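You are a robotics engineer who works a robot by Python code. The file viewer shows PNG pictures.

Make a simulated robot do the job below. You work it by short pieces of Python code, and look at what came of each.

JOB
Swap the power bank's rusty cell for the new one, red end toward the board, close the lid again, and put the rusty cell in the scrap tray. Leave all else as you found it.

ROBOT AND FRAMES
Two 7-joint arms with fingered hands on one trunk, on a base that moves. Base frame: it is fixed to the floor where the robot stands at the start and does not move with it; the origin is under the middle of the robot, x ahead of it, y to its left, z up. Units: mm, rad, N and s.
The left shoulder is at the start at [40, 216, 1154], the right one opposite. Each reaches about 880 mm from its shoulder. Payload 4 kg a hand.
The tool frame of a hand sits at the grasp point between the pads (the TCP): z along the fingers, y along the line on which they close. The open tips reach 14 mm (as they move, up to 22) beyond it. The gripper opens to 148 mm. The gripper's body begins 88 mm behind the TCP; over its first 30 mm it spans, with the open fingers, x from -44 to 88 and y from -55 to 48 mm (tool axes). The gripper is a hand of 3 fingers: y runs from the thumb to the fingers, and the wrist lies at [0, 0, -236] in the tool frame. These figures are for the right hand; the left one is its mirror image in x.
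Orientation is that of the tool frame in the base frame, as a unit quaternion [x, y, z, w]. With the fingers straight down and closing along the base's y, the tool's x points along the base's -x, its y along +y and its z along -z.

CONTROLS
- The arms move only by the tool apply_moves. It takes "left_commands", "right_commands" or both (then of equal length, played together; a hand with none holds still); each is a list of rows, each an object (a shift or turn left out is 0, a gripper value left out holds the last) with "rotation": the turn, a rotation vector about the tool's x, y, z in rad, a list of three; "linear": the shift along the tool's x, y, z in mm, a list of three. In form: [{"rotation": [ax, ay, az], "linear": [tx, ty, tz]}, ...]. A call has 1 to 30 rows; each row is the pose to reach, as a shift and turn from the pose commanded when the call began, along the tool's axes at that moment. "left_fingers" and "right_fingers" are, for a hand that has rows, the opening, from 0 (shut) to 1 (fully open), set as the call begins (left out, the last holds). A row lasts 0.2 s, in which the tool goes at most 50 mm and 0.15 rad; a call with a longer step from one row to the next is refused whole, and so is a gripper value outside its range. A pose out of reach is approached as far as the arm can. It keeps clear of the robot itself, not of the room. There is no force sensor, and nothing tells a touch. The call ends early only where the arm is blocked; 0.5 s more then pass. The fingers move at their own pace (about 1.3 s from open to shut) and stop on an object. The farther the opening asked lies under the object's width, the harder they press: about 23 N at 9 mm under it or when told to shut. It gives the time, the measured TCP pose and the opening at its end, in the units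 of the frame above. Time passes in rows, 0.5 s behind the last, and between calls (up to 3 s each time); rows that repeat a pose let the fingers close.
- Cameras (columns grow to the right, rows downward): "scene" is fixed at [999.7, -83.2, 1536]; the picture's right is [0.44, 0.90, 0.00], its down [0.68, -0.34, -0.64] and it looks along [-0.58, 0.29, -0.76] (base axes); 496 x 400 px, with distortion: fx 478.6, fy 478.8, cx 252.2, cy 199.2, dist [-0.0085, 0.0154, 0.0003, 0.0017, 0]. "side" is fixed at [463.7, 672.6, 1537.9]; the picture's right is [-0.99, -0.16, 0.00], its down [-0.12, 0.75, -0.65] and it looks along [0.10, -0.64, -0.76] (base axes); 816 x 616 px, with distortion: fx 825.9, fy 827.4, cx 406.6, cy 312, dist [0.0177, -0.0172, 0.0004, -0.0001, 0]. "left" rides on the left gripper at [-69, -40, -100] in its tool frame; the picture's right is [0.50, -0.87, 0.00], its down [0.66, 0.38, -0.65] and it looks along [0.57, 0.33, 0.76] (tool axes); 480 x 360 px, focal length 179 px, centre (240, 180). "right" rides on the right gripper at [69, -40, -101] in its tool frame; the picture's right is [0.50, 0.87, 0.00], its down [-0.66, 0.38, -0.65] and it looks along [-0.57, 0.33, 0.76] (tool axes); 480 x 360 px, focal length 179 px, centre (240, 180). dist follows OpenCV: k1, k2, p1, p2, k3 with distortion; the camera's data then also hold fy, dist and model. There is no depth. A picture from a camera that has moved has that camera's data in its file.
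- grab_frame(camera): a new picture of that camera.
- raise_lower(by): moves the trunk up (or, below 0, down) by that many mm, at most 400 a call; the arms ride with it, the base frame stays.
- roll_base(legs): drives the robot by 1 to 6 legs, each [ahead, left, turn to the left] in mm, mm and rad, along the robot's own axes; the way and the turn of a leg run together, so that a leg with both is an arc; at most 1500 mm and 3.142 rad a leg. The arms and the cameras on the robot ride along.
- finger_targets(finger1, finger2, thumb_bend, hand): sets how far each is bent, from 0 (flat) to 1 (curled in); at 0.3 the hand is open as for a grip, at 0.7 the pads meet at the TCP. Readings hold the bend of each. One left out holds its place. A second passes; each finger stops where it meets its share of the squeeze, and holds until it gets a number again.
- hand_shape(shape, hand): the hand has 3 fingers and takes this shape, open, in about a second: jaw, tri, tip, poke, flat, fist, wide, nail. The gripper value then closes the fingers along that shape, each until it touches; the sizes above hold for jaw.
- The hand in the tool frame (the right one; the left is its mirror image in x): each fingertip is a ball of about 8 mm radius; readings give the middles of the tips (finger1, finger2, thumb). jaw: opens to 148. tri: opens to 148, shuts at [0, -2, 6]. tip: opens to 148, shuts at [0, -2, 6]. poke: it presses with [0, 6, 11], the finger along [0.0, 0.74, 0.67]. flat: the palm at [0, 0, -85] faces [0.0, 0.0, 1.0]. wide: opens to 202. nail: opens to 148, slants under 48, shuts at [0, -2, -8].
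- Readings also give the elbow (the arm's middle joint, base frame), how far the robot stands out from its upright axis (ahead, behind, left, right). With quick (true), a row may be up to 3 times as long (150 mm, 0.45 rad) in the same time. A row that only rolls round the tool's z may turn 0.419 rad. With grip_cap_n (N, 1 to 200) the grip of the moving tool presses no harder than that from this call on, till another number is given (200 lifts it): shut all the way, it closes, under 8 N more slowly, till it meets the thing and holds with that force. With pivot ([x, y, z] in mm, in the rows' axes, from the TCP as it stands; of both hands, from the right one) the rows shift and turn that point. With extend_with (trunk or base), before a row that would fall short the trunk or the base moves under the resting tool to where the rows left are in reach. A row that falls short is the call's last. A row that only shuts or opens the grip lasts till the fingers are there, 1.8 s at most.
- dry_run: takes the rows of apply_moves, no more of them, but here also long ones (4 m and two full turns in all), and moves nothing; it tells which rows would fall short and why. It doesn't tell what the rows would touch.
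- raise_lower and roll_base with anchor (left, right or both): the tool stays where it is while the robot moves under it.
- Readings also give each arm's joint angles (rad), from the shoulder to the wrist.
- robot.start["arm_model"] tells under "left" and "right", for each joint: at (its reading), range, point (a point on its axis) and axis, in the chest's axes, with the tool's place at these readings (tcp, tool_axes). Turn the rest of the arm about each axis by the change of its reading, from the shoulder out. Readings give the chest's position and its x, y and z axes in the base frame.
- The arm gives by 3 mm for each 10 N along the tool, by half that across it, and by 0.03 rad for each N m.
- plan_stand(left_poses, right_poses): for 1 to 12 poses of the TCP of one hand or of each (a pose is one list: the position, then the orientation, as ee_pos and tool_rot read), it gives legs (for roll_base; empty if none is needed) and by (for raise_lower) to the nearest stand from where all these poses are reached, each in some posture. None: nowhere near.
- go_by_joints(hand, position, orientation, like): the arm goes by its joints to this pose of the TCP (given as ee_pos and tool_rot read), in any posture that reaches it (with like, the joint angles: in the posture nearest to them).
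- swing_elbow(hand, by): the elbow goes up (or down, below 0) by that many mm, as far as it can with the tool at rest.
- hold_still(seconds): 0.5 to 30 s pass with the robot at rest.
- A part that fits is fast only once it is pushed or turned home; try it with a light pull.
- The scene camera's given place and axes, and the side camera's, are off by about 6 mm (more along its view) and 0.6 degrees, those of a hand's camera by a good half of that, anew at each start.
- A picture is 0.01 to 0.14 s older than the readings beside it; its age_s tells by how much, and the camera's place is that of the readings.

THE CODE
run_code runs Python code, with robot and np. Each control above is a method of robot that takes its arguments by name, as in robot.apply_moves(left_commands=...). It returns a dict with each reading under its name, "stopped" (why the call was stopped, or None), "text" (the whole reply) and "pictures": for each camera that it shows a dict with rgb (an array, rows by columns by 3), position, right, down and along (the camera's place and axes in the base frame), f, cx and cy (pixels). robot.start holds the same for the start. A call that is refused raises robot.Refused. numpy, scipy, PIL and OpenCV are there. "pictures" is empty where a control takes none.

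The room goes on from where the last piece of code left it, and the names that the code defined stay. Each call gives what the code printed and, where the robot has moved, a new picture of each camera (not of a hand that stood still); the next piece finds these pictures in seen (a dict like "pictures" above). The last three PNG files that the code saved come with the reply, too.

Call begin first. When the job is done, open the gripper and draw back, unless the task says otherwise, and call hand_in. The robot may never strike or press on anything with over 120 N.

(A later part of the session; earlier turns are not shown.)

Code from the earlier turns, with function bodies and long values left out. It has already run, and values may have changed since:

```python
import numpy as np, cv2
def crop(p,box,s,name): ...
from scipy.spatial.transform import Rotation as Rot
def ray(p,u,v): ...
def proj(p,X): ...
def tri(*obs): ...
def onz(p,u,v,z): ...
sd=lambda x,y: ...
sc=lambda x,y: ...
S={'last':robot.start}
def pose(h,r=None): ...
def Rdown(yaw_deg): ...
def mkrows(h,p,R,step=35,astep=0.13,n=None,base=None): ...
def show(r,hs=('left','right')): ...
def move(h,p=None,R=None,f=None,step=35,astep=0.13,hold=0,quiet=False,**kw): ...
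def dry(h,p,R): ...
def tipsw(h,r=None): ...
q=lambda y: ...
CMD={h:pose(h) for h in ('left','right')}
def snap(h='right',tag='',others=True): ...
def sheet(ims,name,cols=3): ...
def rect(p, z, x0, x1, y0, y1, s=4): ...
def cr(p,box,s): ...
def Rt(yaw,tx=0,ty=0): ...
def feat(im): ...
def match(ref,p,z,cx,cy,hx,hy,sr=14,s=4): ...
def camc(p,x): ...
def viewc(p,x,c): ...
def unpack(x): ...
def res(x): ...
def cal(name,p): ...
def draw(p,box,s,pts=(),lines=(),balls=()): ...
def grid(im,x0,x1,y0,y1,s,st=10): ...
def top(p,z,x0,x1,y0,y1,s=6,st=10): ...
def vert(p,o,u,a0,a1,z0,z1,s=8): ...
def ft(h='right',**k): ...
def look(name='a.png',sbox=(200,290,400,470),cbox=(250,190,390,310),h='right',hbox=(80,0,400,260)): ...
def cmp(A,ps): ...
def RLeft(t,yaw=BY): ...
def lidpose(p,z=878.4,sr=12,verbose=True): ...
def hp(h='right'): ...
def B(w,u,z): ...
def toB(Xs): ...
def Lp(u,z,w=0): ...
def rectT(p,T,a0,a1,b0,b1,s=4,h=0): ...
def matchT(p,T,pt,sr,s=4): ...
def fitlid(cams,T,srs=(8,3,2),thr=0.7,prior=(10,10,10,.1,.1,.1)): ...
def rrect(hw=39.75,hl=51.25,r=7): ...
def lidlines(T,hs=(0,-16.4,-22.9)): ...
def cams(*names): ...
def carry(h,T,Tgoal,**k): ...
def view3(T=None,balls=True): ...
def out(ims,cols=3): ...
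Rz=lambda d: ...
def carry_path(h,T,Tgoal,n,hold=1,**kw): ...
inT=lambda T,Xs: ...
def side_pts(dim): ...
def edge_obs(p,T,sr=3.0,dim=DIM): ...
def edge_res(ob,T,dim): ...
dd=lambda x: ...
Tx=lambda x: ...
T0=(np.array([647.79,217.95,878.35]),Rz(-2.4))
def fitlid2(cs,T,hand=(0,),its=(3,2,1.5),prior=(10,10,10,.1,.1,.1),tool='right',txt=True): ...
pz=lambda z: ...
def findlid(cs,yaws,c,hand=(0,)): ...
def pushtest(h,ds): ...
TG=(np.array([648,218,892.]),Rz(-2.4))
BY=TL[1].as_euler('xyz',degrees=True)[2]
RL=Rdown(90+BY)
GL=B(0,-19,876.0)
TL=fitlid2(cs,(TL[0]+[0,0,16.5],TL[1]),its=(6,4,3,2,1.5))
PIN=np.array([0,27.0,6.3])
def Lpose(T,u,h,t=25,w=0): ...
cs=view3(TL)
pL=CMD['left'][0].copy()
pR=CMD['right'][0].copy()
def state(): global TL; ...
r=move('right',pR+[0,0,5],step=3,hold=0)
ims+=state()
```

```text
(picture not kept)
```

```python
r=move('right',pR+[0,0,0],step=3,hold=0)
ft('left',finger1=0.38,finger2=0.38)
r=move('left',*Lpose(TL,100,-12),step=12,hold=0)
r=move('left',[650,440,1000],RLeft(20,-2),step=30,hold=1)
cs=cams('right','side','scene'); TL=fitlid2(cs,TL,its=(6,4,3,2,1.5)); print(inT(TL,tipsw('right')))
pr,Rr=CMD['right']; GRIP=(TL[1].inv().apply(pr-TL[0]),TL[1].inv()*Rr); print(GRIP[0])
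RLU=Rot.from_matrix(np.array([[-1,0,0],[0,-1,0],[0,0,1.]]))
def Tb(p,phi,yaw=0): return (np.array(p,float),Rz(yaw)*Rot.from_euler('x',phi,degrees=True))
def Rof(T): return T[0]+T[1].apply(GRIP[0]),T[1]*GRIP[1]
def Lof(T,h=-25.5,u=6,w=0): return T[0]+T[1].apply([w,u,h]),T[1]*RLU
for p,phi,yaw in [([640,190,1100],60,0),([640,190,1140],45,0),([640,190,1190],30,0),([620,190,1210],15,0),([620,190,1220],0,0)]:
    T=Tb(p,phi,yaw); print(phi)
    for h,f in(('right',Rof),('left',Lof)):
        print('  ',robot.dry_run(**{h+'_commands':mkrows(h,*f(T),step=60,astep=.2)})['text'].split('\n')[0][:260])
```

```text
right p [647.3 198.3 893.5] err [-0.368 -0.977 -0.8  ] rerr [-0.006  0.006 -0.004] w 70.9 bend [0.47, 0.47, 0.55]
{'finger1': 0.38, 'finger2': 0.38} [0.38, 0.38, 0.61] [[-58.9, 34.5, 6.5], [59.1, 34.2, 6.0], [0.5, -25.3, 6.3]] 68.1 None
left p [654.4 313.1 912.3] err [ 2.611 -1.217 -0.093] rerr [ 0.    -0.     0.003] w 67.8 bend [0.38, 0.38, 0.61]
left p [651.8 441.  998.6] err [ 1.8  1.  -1.4] rerr [0.002 0.007 0.   ] w 67.8 bend [0.38, 0.38, 0.61]
lid [648.031 220.6   896.529] rpy [-0.077  0.532 -2.389] n [53, 56, 26] 12 med 0.13 hand [-0.276 -0.582  0.954]
[[-44.4   1.9  -7.6]
 [ 45.5   2.   -7.8]
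 [  0.3 -56.9  -7.7]]
[  0.547 -21.316  -2.253]
60
   every row is in reach
   left hand would fall short: row 5 (row 5: the arm would meet the other arm; short by 33.0 mm and 0.122 rad; the last pose is in reach with the trunk moved by 100.0 mm; with extend_with the robot looks for a place from which the rows are in reach)
45
   every row is in reach
   left hand would fall short: row 5, 6 (row 5: the arm would meet the other arm; short by 4.0 mm and 0.017 rad; the last pose is in reach with the trunk moved by 100.0 mm; with extend_with the robot looks for a place from which the rows are in reach)
30
   every row is in reach
   left hand would fall short: row 6, 7 (row 6: the arm would meet the other arm; short by 8.0 mm and 0.035 rad; the last pose is in reach with the trunk moved by -150.0 mm; with extend_with the robot looks for a place from which the rows are in reach)
15
   every row is in reach
   left hand would fall short: row 7, 8, 9 (row 7: the arm would meet the other arm; short by 13.0 mm and 0.07 rad; the last pose is in reach with the trunk moved by 150.0 mm; with extend_with the robot looks for a place from which the rows are in reach)
0
   every row is in reach
   left hand would fall short: row 8, 9, 10 (row 8: the arm would meet the other arm; short by 28.0 mm and 0.175 rad; the last pose is in reach with the trunk moved by 150.0 mm; with extend_with the robot looks for a place from which the rows are in reach)
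at 248 s; pictures: scene, right, left, side
```

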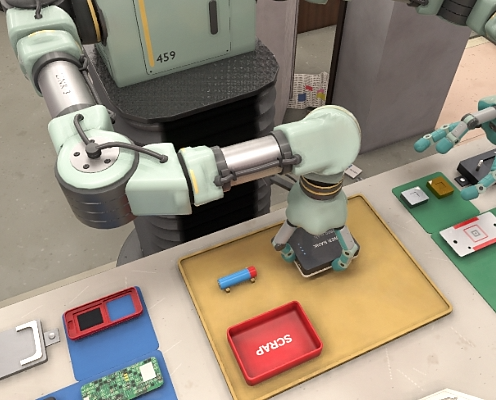

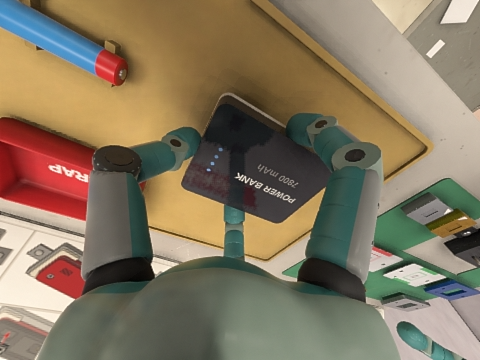

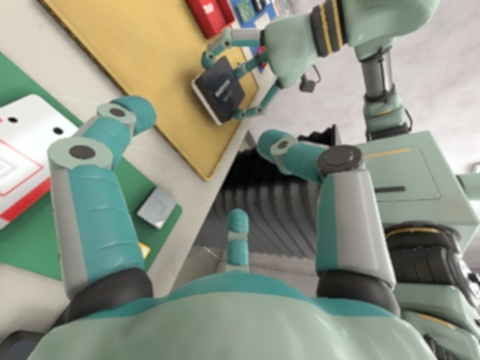

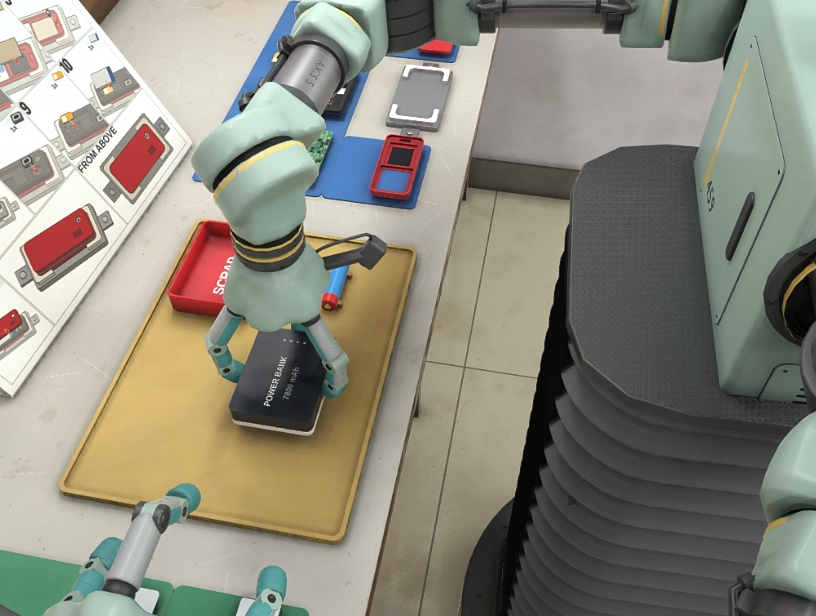

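```python
def seqrows(h,wps,ns):
    rows=[]; p0,R0=CMD[h]; pa,Ra=p0,R0
    for (p,R),n in zip(wps,ns):
        rv=(Ra.inv()*R).as_rotvec()
        for i in range(1,n+1):
            q=pa+(p-pa)*i/n; Q=Ra*Rot.from_rotvec(rv*i/n)
            rows.append({'linear':R0.inv().apply(q-p0).tolist(),'rotation':(R0.inv()*Q).as_rotvec().tolist()})
        pa,Ra=p,R
    return rows
for p,phi in [([640,190,1180],35),([640,190,1200],25)]:
    T=Tb(p,phi)
    lw=[CMD['left'],(np.array([640,380,1150.]),Lof(T)[1]),Lof(T,h=-90),Lof(T)]
    rw=[Rof(T)]*4
    print(robot.dry_run(left_commands=seqrows('left',lw,[7,9,4,2]),right_commands=seqrows('right',rw,[7,9,4,2]))['text'])
print(S['last']['left_elbow'],S['last']['left_joint angles'],S['last']['chest position'])
```

```text
every row is in reach
left fingertips at the last pose, as now bent (base frame): [[699.0, 177.0, 1147.0], [583.0, 177.0, 1147.0], [641.0, 225.0, 1181.0]]
right fingertips at the last pose, as now bent (base frame): [[595.0, 197.0, 1175.0], [685.0, 196.0, 1175.0], [641.0, 148.0, 1141.0]]
every row is in reach
left fingertips at the last pose, as now bent (base frame): [[699.0, 172.0, 1170.0], [583.0, 172.0, 1170.0], [641.0, 225.0, 1195.0]]
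right fingertips at the last pose, as now bent (base frame): [[596.0, 196.0, 1194.0], [686.0, 196.0, 1194.0], [641.0, 142.0, 1169.0]]
[374.1, 688.6, 1090.4] [1.129, 1.159, -1.141, 1.405, -1.042, 1.684, -2.026] [182.3, 150.0, 1152.5]
at 248 s; pictures: scene, side
```

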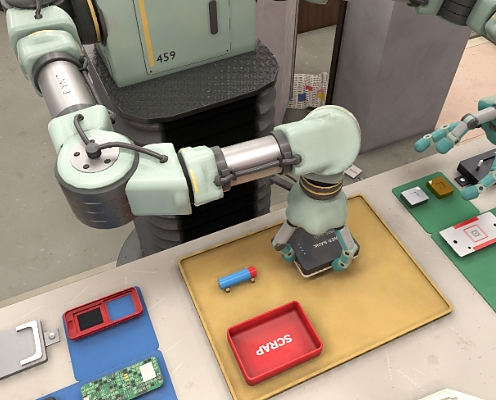

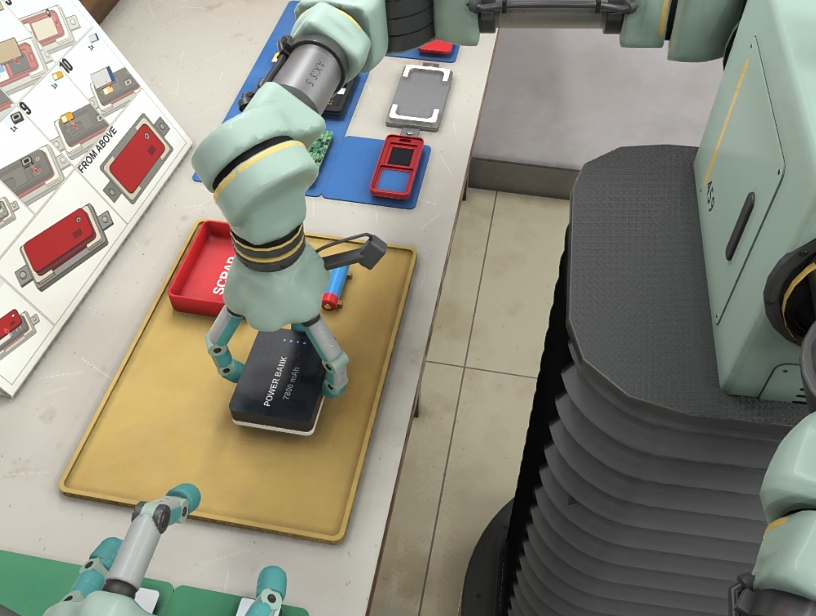

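```python
TB=Tb([640,190,1205],30); nB=TB[1].apply([0,0,1.])
TU=(TB[0]+nB*60,TB[1])
r=move('right',CMD['right'][0]+[0,-20,120],step=20,hold=0)
r=move('right',*Rof(TU),step=20,astep=0.06,hold=1); print(r['right_fingertips'],r['right_elbow'])
r=robot.hand_shape(shape='tri',hand='left'); S['last']=r
r=move('left',[640,400,1170],RLeft(-10,0),f=0.8,step=30,hold=0); print(r['left_elbow'],r['left_joint angles'])
r=move('left',[640,340,1200],RLeft(-40,0),step=30,hold=0); print(r['left_elbow'],r['left_joint angles'])
```

```text
right p [ 646.6  179.9 1016.1] err [-1.068  0.623  1.8  ] rerr [ 0.     0.004 -0.   ] w 70.1 bend [0.47, 0.47, 0.55]
right p [ 641.2  143.1 1246.3] err [0.653 0.434 1.948] rerr [-0.003  0.     0.005] w 70.0 bend [0.47, 0.47, 0.55]
[[44.9, 23.9, 4.9], [-44.0, 24.6, 4.7], [-0.1, -35.1, 6.1]] [539.6, -178.4, 1282.4]
left p [ 641.1  397.8 1170.6] err [ 1.1 -2.2  0.6] rerr [ 0.002  0.001 -0.002] w 114.5 bend [0.38, 0.38, 0.4]
[365.7, 690.9, 1091.5] [1.058, 1.176, -0.92, 1.597, -0.478, 1.433, -1.861]
left p [ 639.5  338.7 1198.8] err [-0.5 -1.3 -1.2] rerr [-0.001  0.    -0.   ] w 114.5 bend [0.38, 0.38, 0.4]
[392.9, 649.2, 1010.3] [0.784, 0.958, -0.759, 1.773, 0.0, 1.166, -2.143]
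at 257 s; pictures: scene, right, left, side
```

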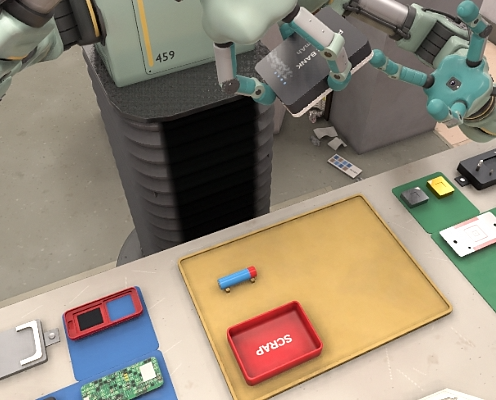

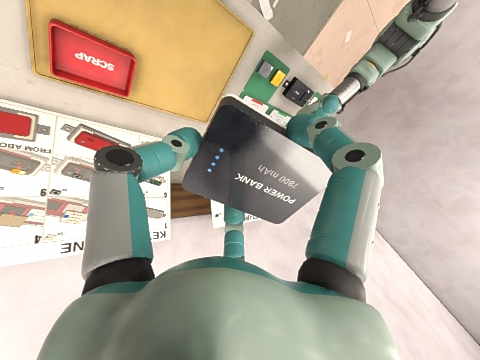

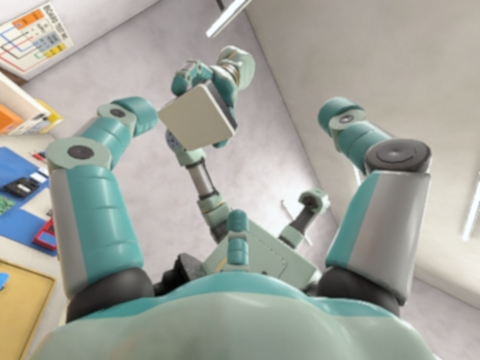

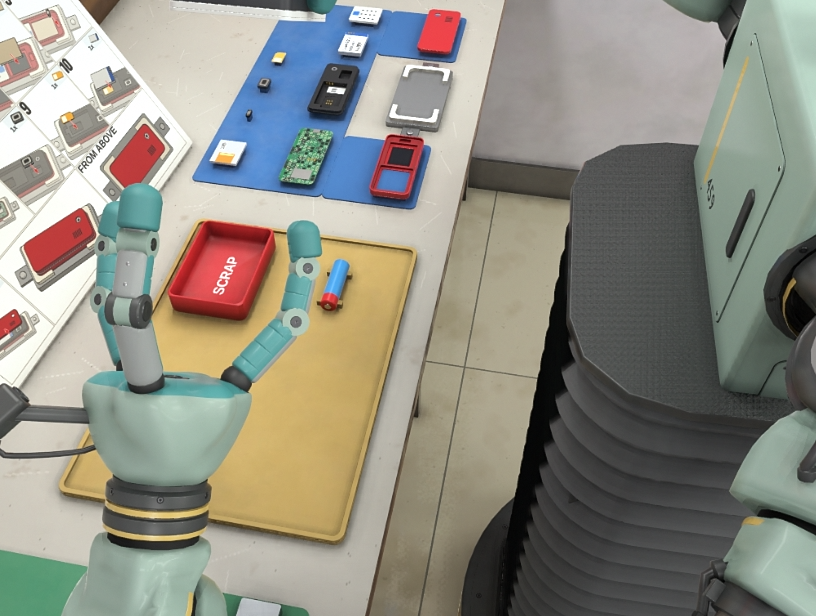

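```python
r=move('left',[640,270,1195],RLeft(-52,0),step=25,hold=0); print(r['left_elbow'],r['left_joint angles'])
if r['left_elbow'][2]<985:
    r=robot.swing_elbow(hand='left',by=50); S['last']=r; print(r['left_elbow'],r['stopped'])
r=move('left',*Lof(TB),step=20,hold=1); print(r['left_elbow'],r['left_joint angles'],r['left_fingertips'])
TU2=(TB[0]+nB*25,TB[1])
r=move('right',*Rof(TU2),step=10,hold=1)
cs=cams('right','side','scene'); TL=fitlid2(cs,TU2,its=(6,4,3,2,1.5)); print(inT(TL,tipsw('right')),inT(TL,tipsw('left')))
out([draw(cs[1],(140,0,400,220),4,lines=lidlines(TL),balls=[(tipsw('left'),8,(255,255,0))]),draw(cs[2],(230,0,400,170),5,lines=lidlines(TL),balls=[(tipsw('left'),8,(255,255,0))])],2)
```

```text
left p [ 642.1  267.6 1195.1] err [ 2.1 -2.4  0.1] rerr [ 0.001  0.001 -0.004] w 114.5 bend [0.38, 0.38, 0.4]
[425.5, 580.5, 945.5] [0.709, 0.691, -0.735, 1.824, 0.087, 1.023, -2.292]
[438.6, 609.8, 997.8] None
left p [ 642.7  206.7 1184.6] err [ 2.7   -1.246 -1.316] rerr [ 0.002  0.001 -0.004] w 114.5 bend [0.38, 0.38, 0.4]
[459.8, 534.5, 937.4] [0.791, 0.552, -0.965, 1.78, 0.281, 1.1, -2.658] [[-57.6, 33.8, 5.2], [58.1, 34.3, 6.1], [0.3, -68.1, 5.3]]
right p [ 640.7  159.1 1215.5] err [ 0.153 -1.066  1.459] rerr [ 0.001 -0.001  0.002] w 69.7 bend [0.47, 0.47, 0.55]
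lid [ 636.888  180.115 1226.617] rpy [31.921 -0.062 -0.435] n [39, 26, 39] 6 med 0.26 hand [-4.777  3.224 -1.828]
[[-41.3   1.2  -3.9]
 [ 48.5  -0.3  -4.7]
 [  4.5 -59.   -3.3]] [[ 63.2 -32.7 -43.6]
 [-52.5 -33.7 -42.4]
 [  4.9  68.9 -46.5]]
at 263 s; pictures: scene, right, left, side, v10.png
```

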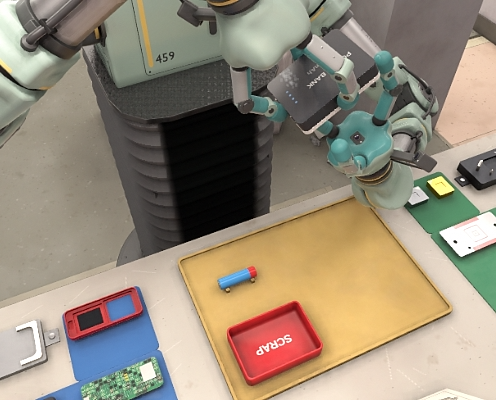

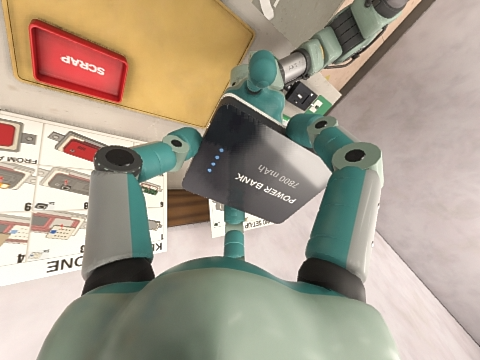

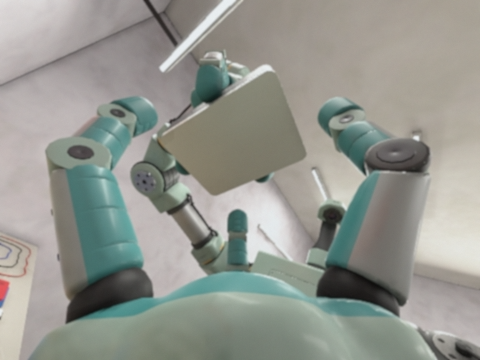

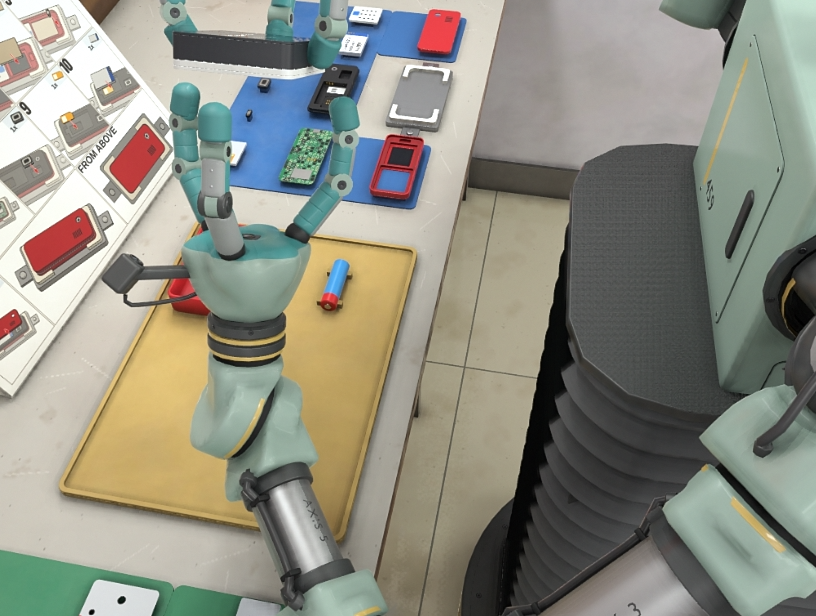

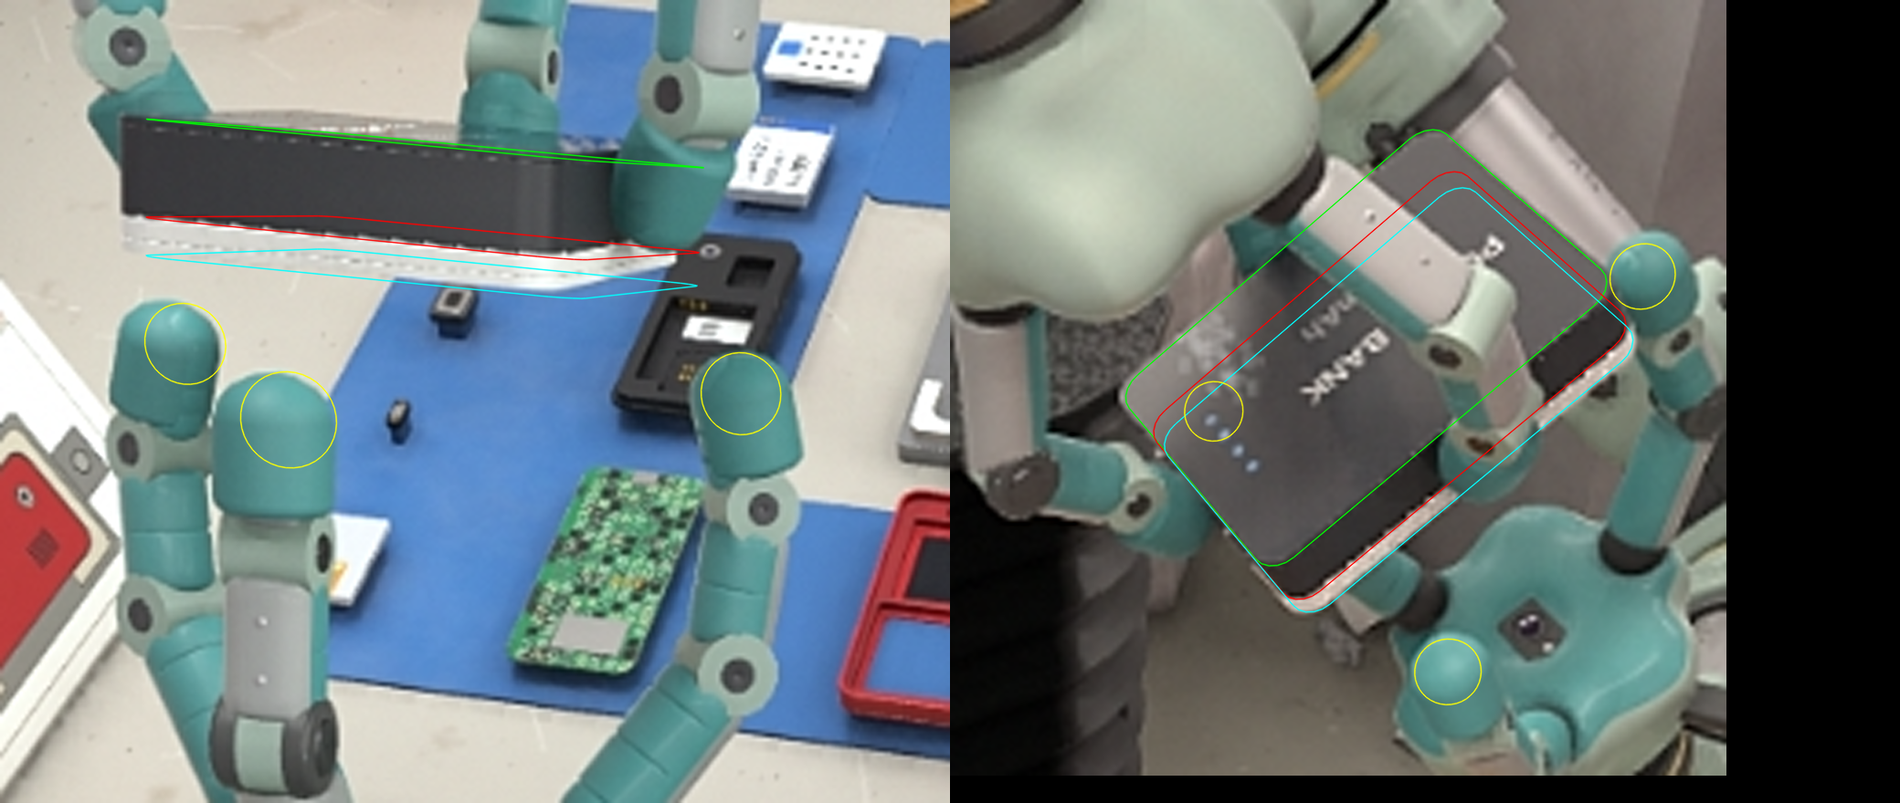

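```python
def lid_in_right(Tg):
    c=cams('right'); return fitlid2(c,Tg,hand=(),its=(3,2,1.5))
pr,Rr=pose('right'); Tg=(pr-(Rr*GRIP[1].inv()).apply(GRIP[0]),Rr*GRIP[1].inv())
TL=lid_in_right(Tg); print(inT(TL,tipsw('right')),inT(TL,tipsw('left')))
LIDH=(Rr.inv().apply(TL[0]-pr),Rr.inv()*TL[1])   # lid in the right tool frame
def lidnow():
    pr,Rr=pose('right'); return (pr+Rr.apply(LIDH[0]),Rr*LIDH[1])
pl,Rl=pose('left')
Rg=Rl*RLU.inv(); TG=(pl-Rg.apply([0,6,-24.6]),Rg)
r=carry('right',TL,TG,step=5,astep=0.02,hold=2)
TL=lidnow(); print(inT(TL,tipsw('left')))
r=move('left',f=0.72,hold=2); TL=lidnow(); print(inT(TL,tipsw('left')))
def view4():
    cs=cams('right','side','scene','left')
    out([cr(cs[1],(150,30,380,170),4),cr(cs[2],(270,30,420,170),5),cr(cs[0],(150,40,350,230),4),cr(cs[3],(110,30,370,250),3)],2); return cs
cs=view4()
```

```text
lid [ 641.545  177.166 1227.993] rpy [30.159 -0.078 -0.154] n [45] 6 med 0.11 hand []
[[-45.9   3.3  -6.6]
 [ 43.9   1.5  -7.2]
 [ -0.5 -57.   -7.8]] [[ 58.5 -29.8 -47.1]
 [-57.2 -30.3 -46.2]
 [  0.6  72.1 -47. ]]
right p [ 640.9  172.3 1189.7] err [-0.639 -0.055  0.578] rerr [-0.002 -0.    -0.   ] w 69.7 bend [0.47, 0.47, 0.55]
[[ 58.5 -28.  -18.3]
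 [-57.2 -28.8 -17.4]
 [  0.4  73.8 -17.9]]
left p [ 642.7  206.9 1184.7] err [ 2.7   -1.046 -1.216] rerr [ 0.002 -0.001 -0.002] w 106.4 bend [0.41, 0.41, 0.42]
[[ 53.5 -25.7 -16.8]
 [-53.  -25.4 -17.6]
 [  1.5  66.9 -17.4]]
at 266 s; pictures: scene, right, left, side, v11.png
```

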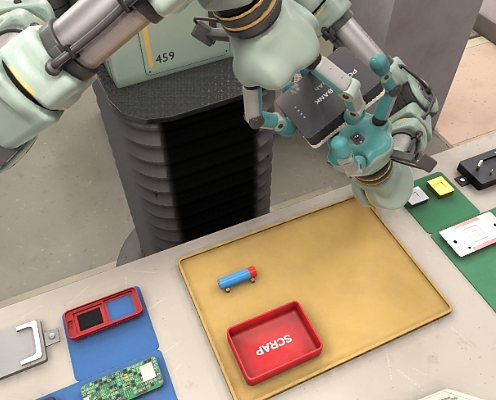

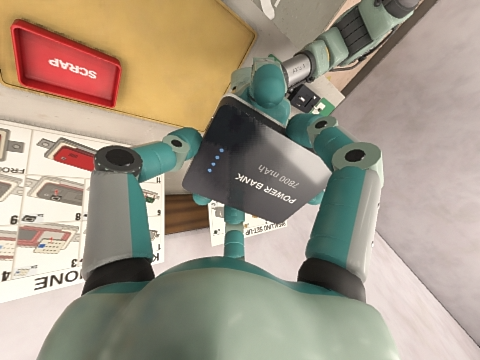

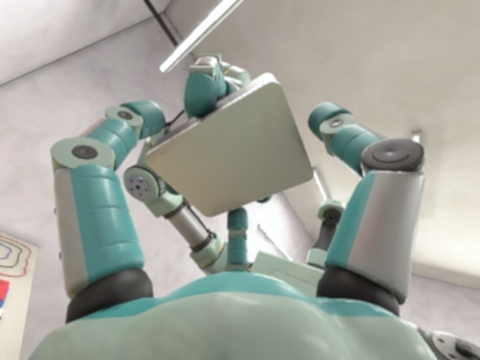

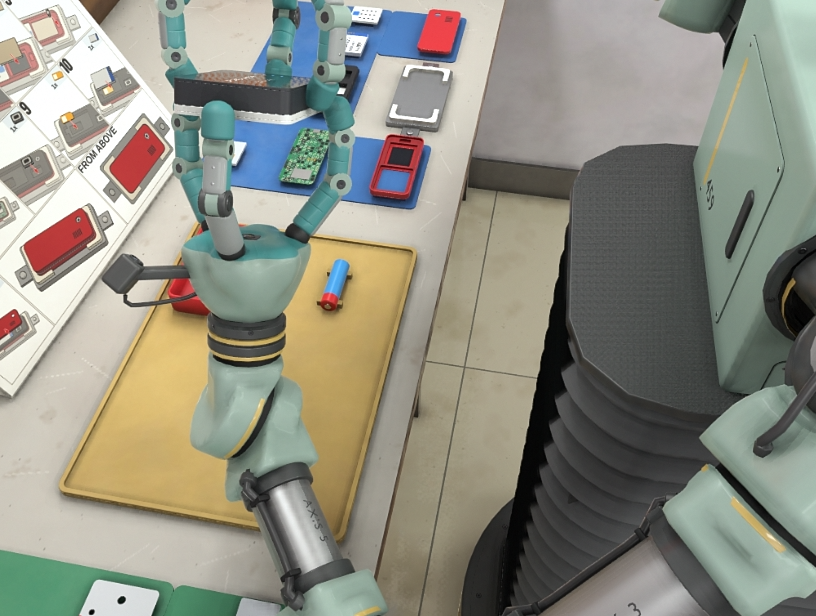

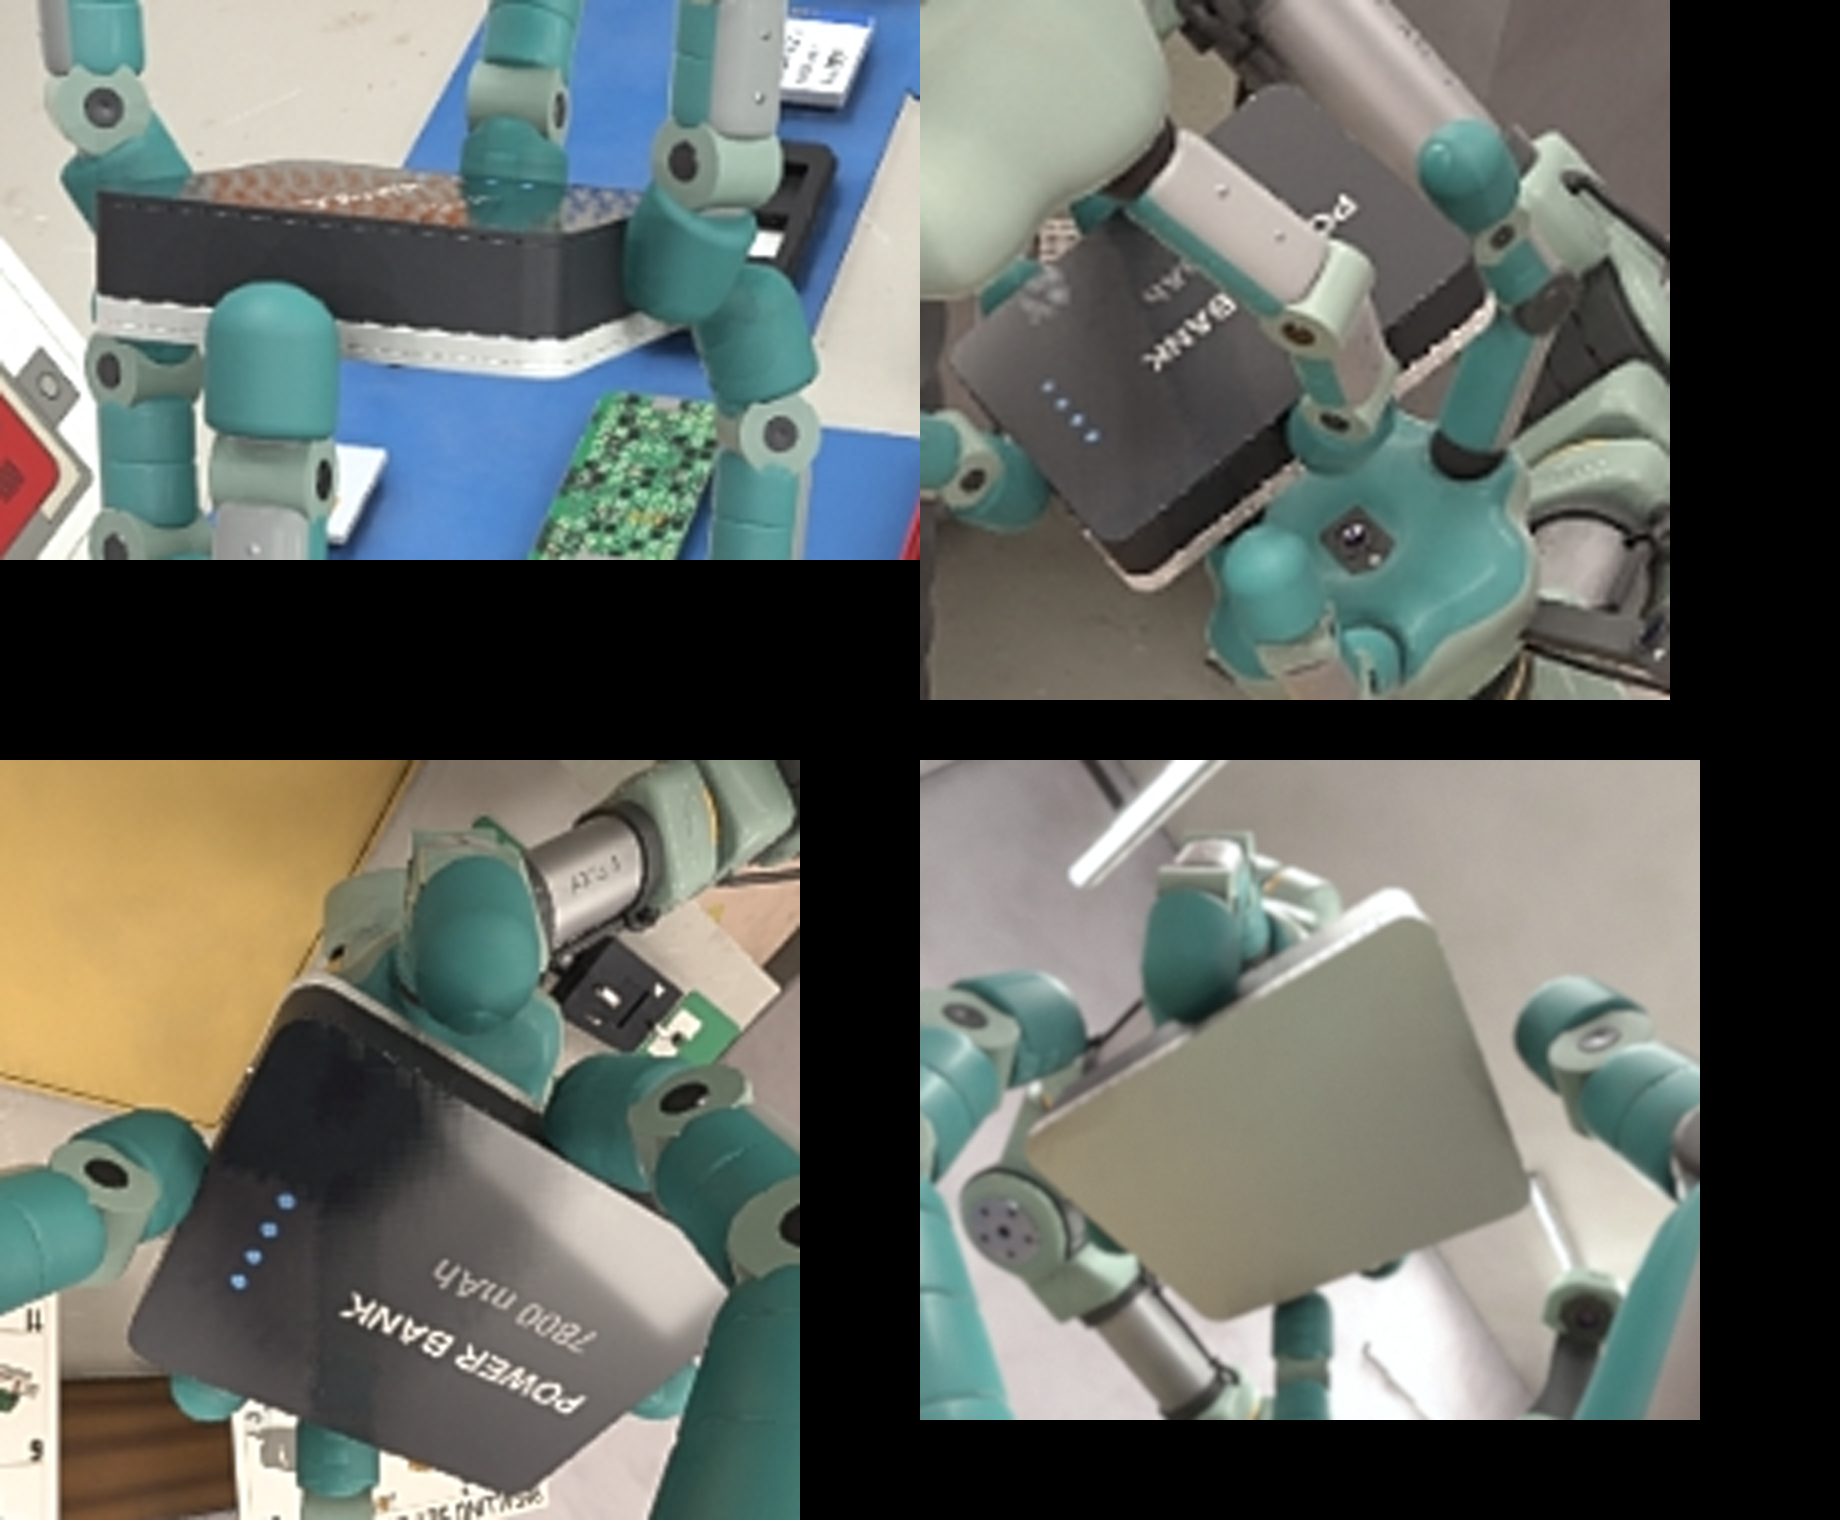

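```python
nB=TL[1].apply([0,0,1.])
r=move('right',CMD['right'][0]+nB*1.6,hold=1); print(inT(lidnow(),tipsw('left')))
r=move('left',f=0.0,hold=6)
r=robot.hold_still(seconds=0.5); S['last']=r
pR=CMD['right'][0].copy()
def st():
    r=S['last']; T=lidnow()
    print('  errn L %.1f R %.1f'%((pose('left')[0]-CMD['left'][0])@nB,(pose('right')[0]-CMD['right'][0])@nB),'L',inT(T,tipsw('left')).tolist(),r['left_fingertips'],r['right_fingertips'])
    cs=cams('side','left','right'); return [cr(cs[0],(160,45,360,145),4),cr(cs[1],(130,50,350,183),3)]
ims=st()
r=move('right',pR+nB*4,step=2,hold=0,quiet=True); ims+=st()
r=move('right',pR+nB*8,step=2,hold=0,quiet=True); ims+=st()
out(ims,2)
```

```text
right p [ 641.5  171.3 1189.4] err [-0.035 -0.254 -1.107] rerr [-0.001 -0.002  0.004] w 69.6 bend [0.47, 0.47, 0.55]
[[ 53.1 -24.9 -16.8]
 [-53.4 -24.6 -17.6]
 [  1.1  67.8 -17.4]]
left p [ 642.9  207.4 1184.9] err [ 2.9   -0.546 -1.016] rerr [ 0.    -0.001 -0.004] w 83.2 bend [0.48, 0.46, 0.48]
  errn L -0.6 R 0.3 L [[42.4, -15.6, -18.3], [-46.1, -16.7, -18.8], [0.0, 55.6, -19.1]] [[-42.6, 22.1, 6.3], [45.9, 23.4, 6.3], [0.0, -49.0, 5.6]] [[45.1, 23.9, 4.9], [-44.7, 23.5, 4.8], [-0.1, -34.6, 5.8]]
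  errn L 1.4 R -0.0 L [[43.0, -14.7, -20.6], [-46.1, -15.0, -20.2], [-0.1, 57.4, -20.7]] [[-43.2, 23.0, 5.7], [45.9, 23.4, 6.3], [0.0, -49.0, 5.6]] [[45.1, 23.9, 4.9], [-44.7, 23.5, 4.8], [-0.1, -34.6, 5.8]]
  errn L 3.8 R -2.6 L [[42.6, -15.4, -19.0], [-45.8, -16.1, -20.3], [0.2, 56.8, -19.5]] [[-42.5, 25.0, 6.3], [45.9, 25.8, 5.3], [0.0, -47.2, 5.7]] [[45.1, 23.9, 4.9], [-44.7, 23.5, 4.8], [-0.1, -34.6, 5.8]]
at 272 s; pictures: scene, right, left, side, v12.png
```

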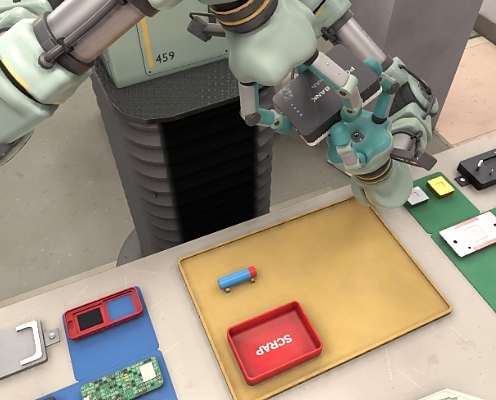

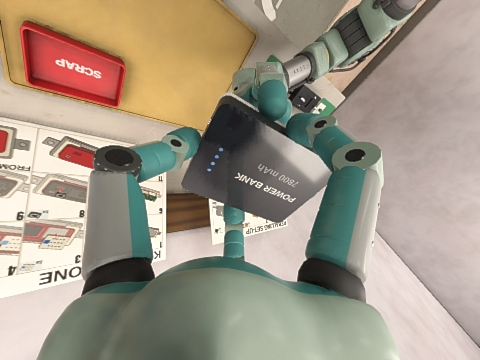

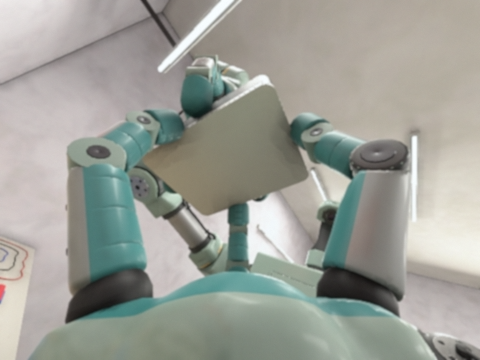

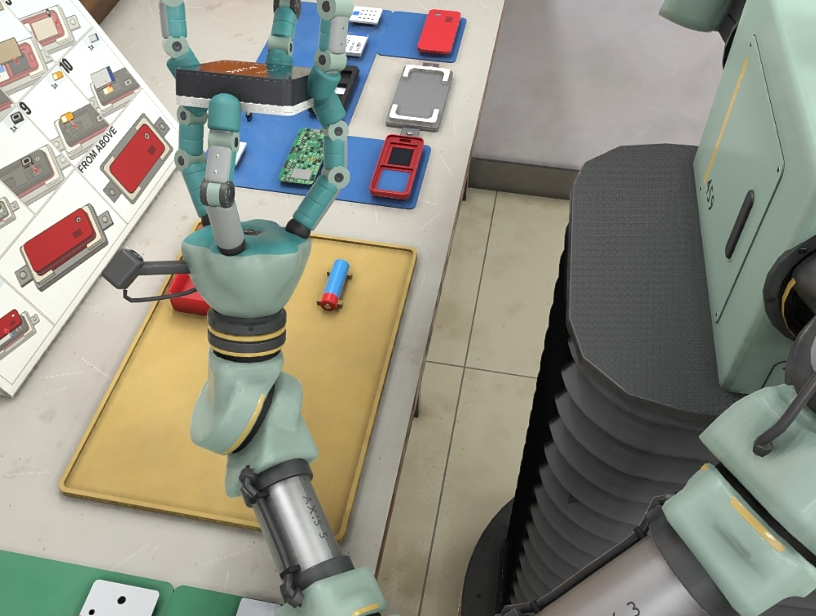

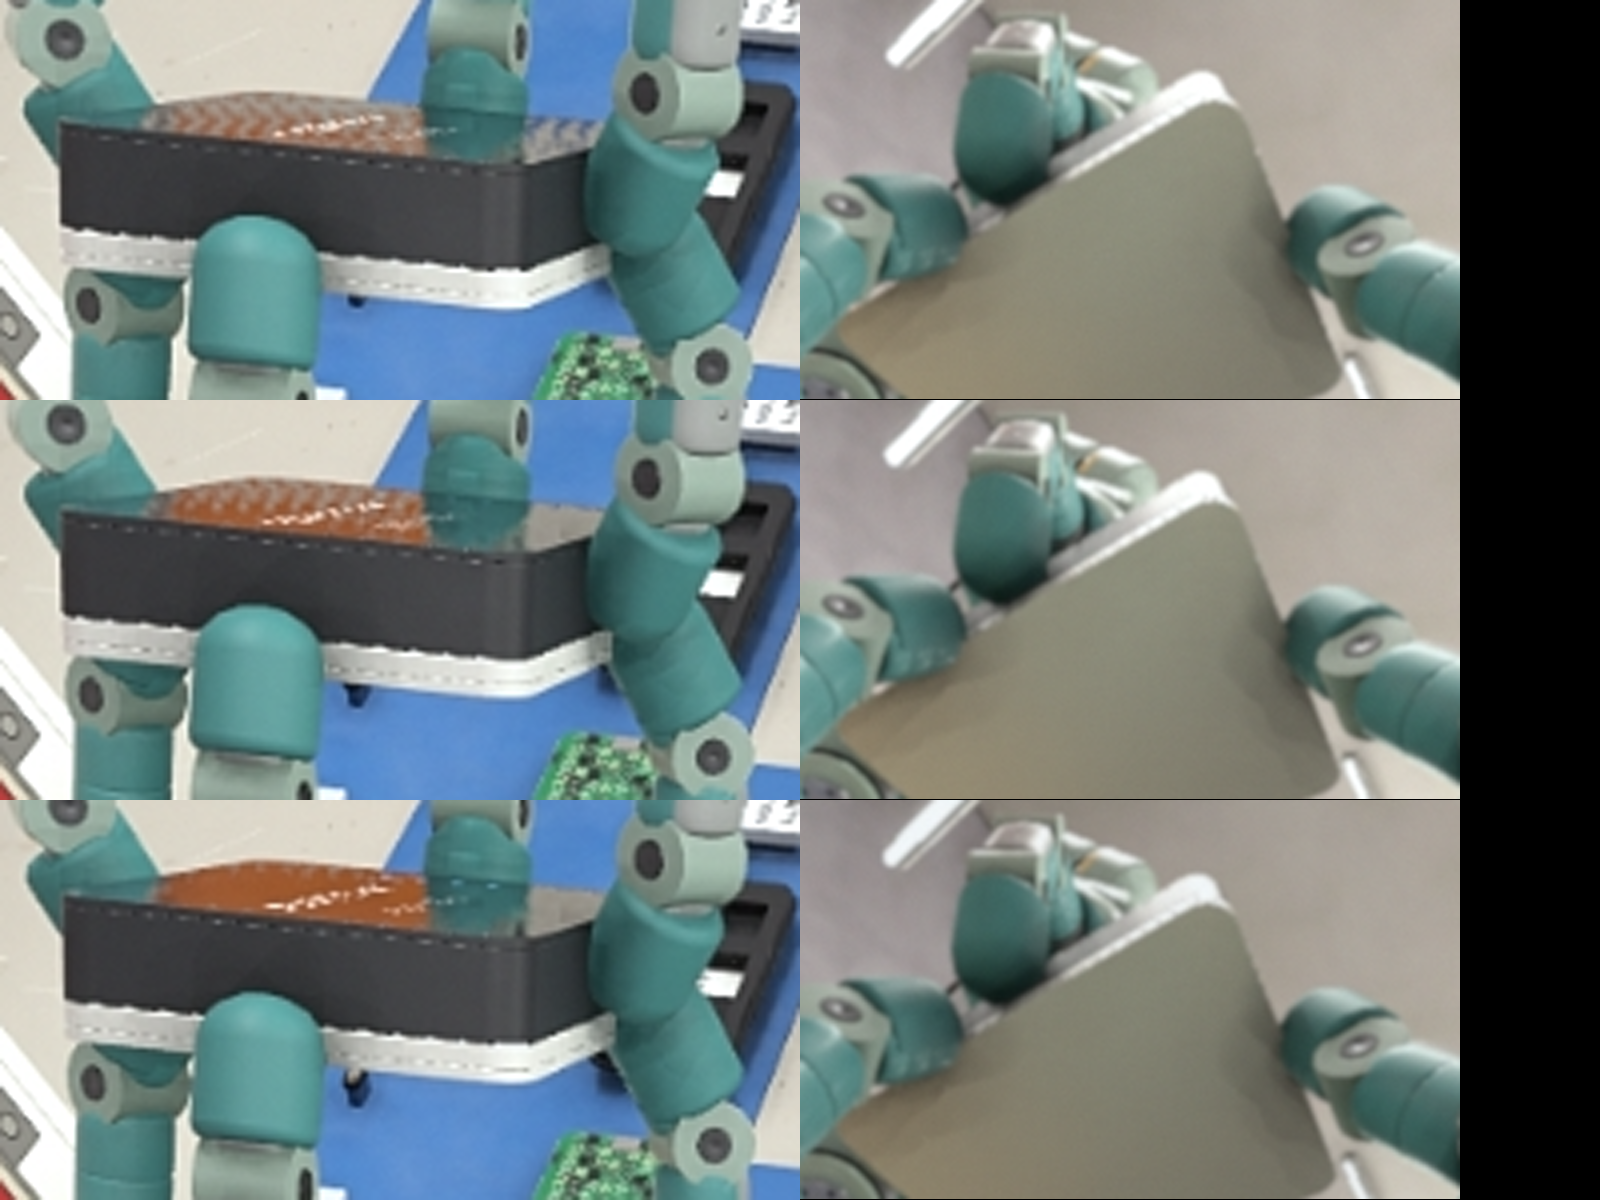

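```python
ims=[]
r=move('right',pR+nB*11,step=2,hold=0,quiet=True); ims+=st()
d=(pose('left')[0]-CMD['left'][0])@nB-(pose('right')[0]-CMD['right'][0])@nB
if d>6 and inT(lidnow(),tipsw('left'))[:,2].min()>-22.5:
    r=move('right',pR+nB*14,step=2,hold=0,quiet=True); ims+=st()
out(ims,2)
```

```text
errn L -0.9 R 1.0 L [[45.0, -19.7, -30.8], [-44.0, -21.9, -31.3], [1.7, 52.2, -31.1]] [[-43.6, 25.4, 6.3], [45.4, 27.9, 5.5], [-0.1, -46.4, 5.6]] [[45.1, 23.9, 4.9], [-44.7, 23.5, 4.8], [-0.1, -34.6, 5.8]]
at 273 s; pictures: scene, right, left, side, v13.png
```

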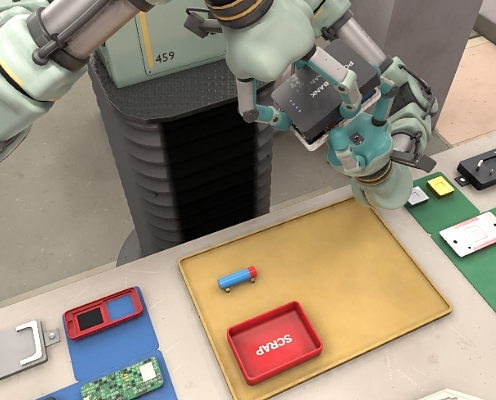

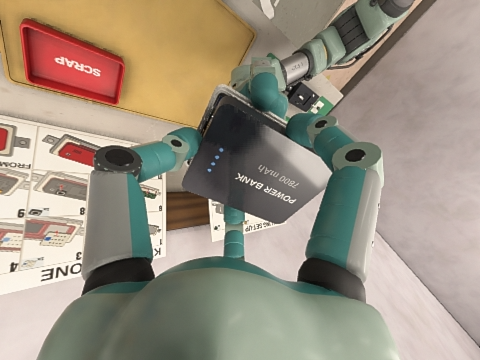

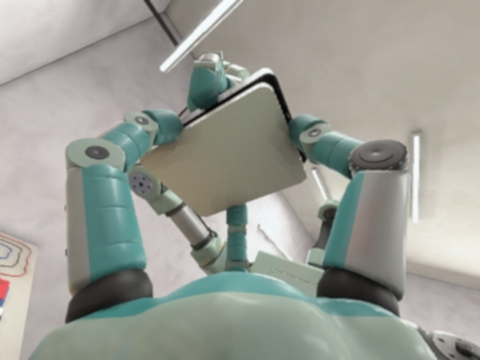

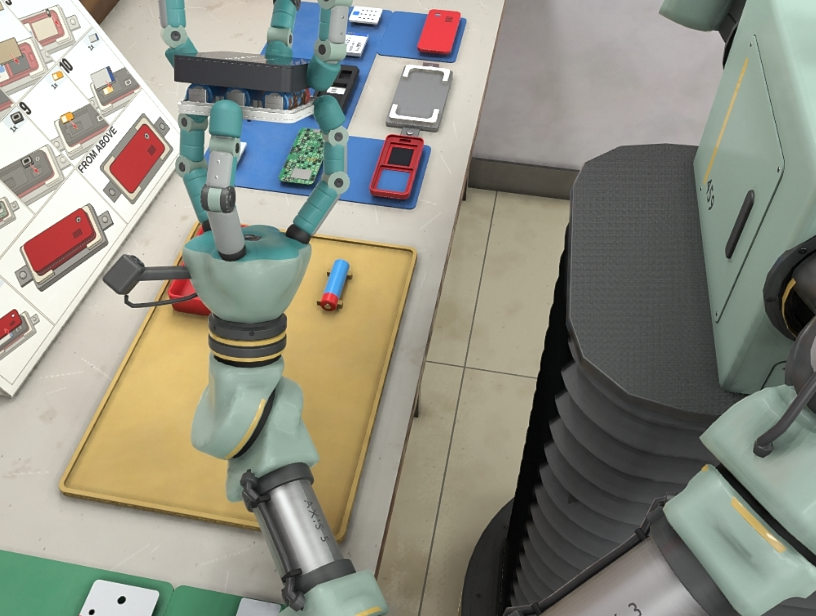

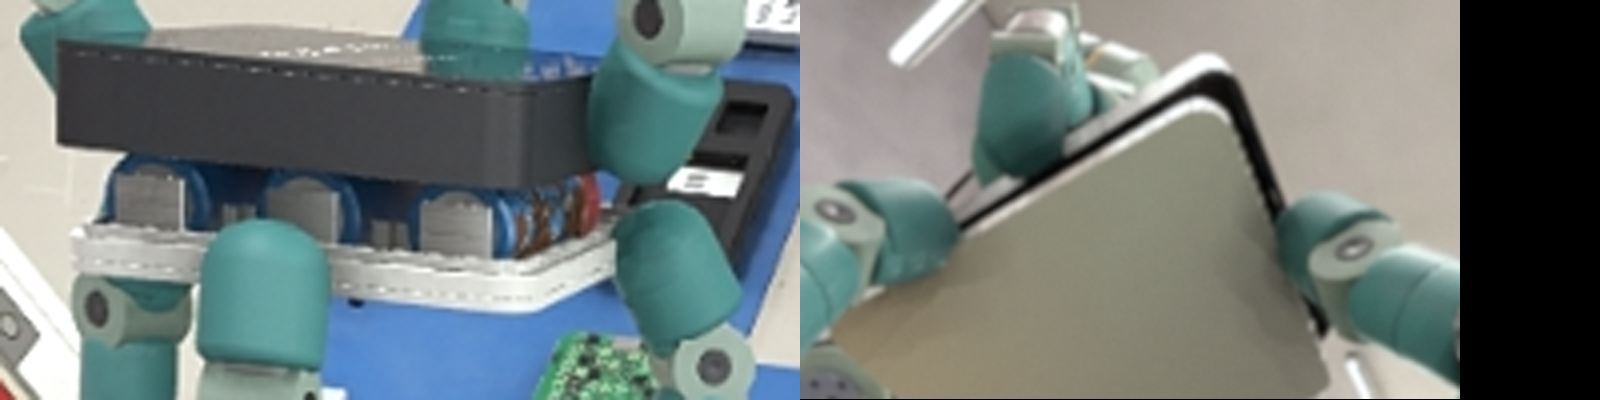

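```python
r=move('right',pR+nB*25+TL[1].apply([0,-2,0]),step=4,hold=0,quiet=True); print(r['left_fingertips'])
r=move('right',pR+nB*80+np.array([0,-70,0]),step=20,hold=0); print(r['left_fingertips'])
cs=cams('right','side','scene','left')
out([cr(cs[1],(150,30,380,170),4),cr(cs[2],(270,40,420,180),6),cr(cs[0],(150,20,350,210),4),cr(cs[3],(110,30,370,250),3)],2)
```

```text
[[-42.8, 25.3, 5.9], [46.4, 27.6, 5.7], [0.1, -45.9, 5.8]]
right p [ 642.4   59.6 1261.4] err [ 1.026 -1.896  1.645] rerr [0.001 0.    0.004] w 69.6 bend [0.47, 0.47, 0.55]
[[-42.9, 27.2, 5.7], [46.4, 27.6, 5.7], [0.1, -45.9, 5.8]]
at 276 s; pictures: scene, right, side, v14.png
```

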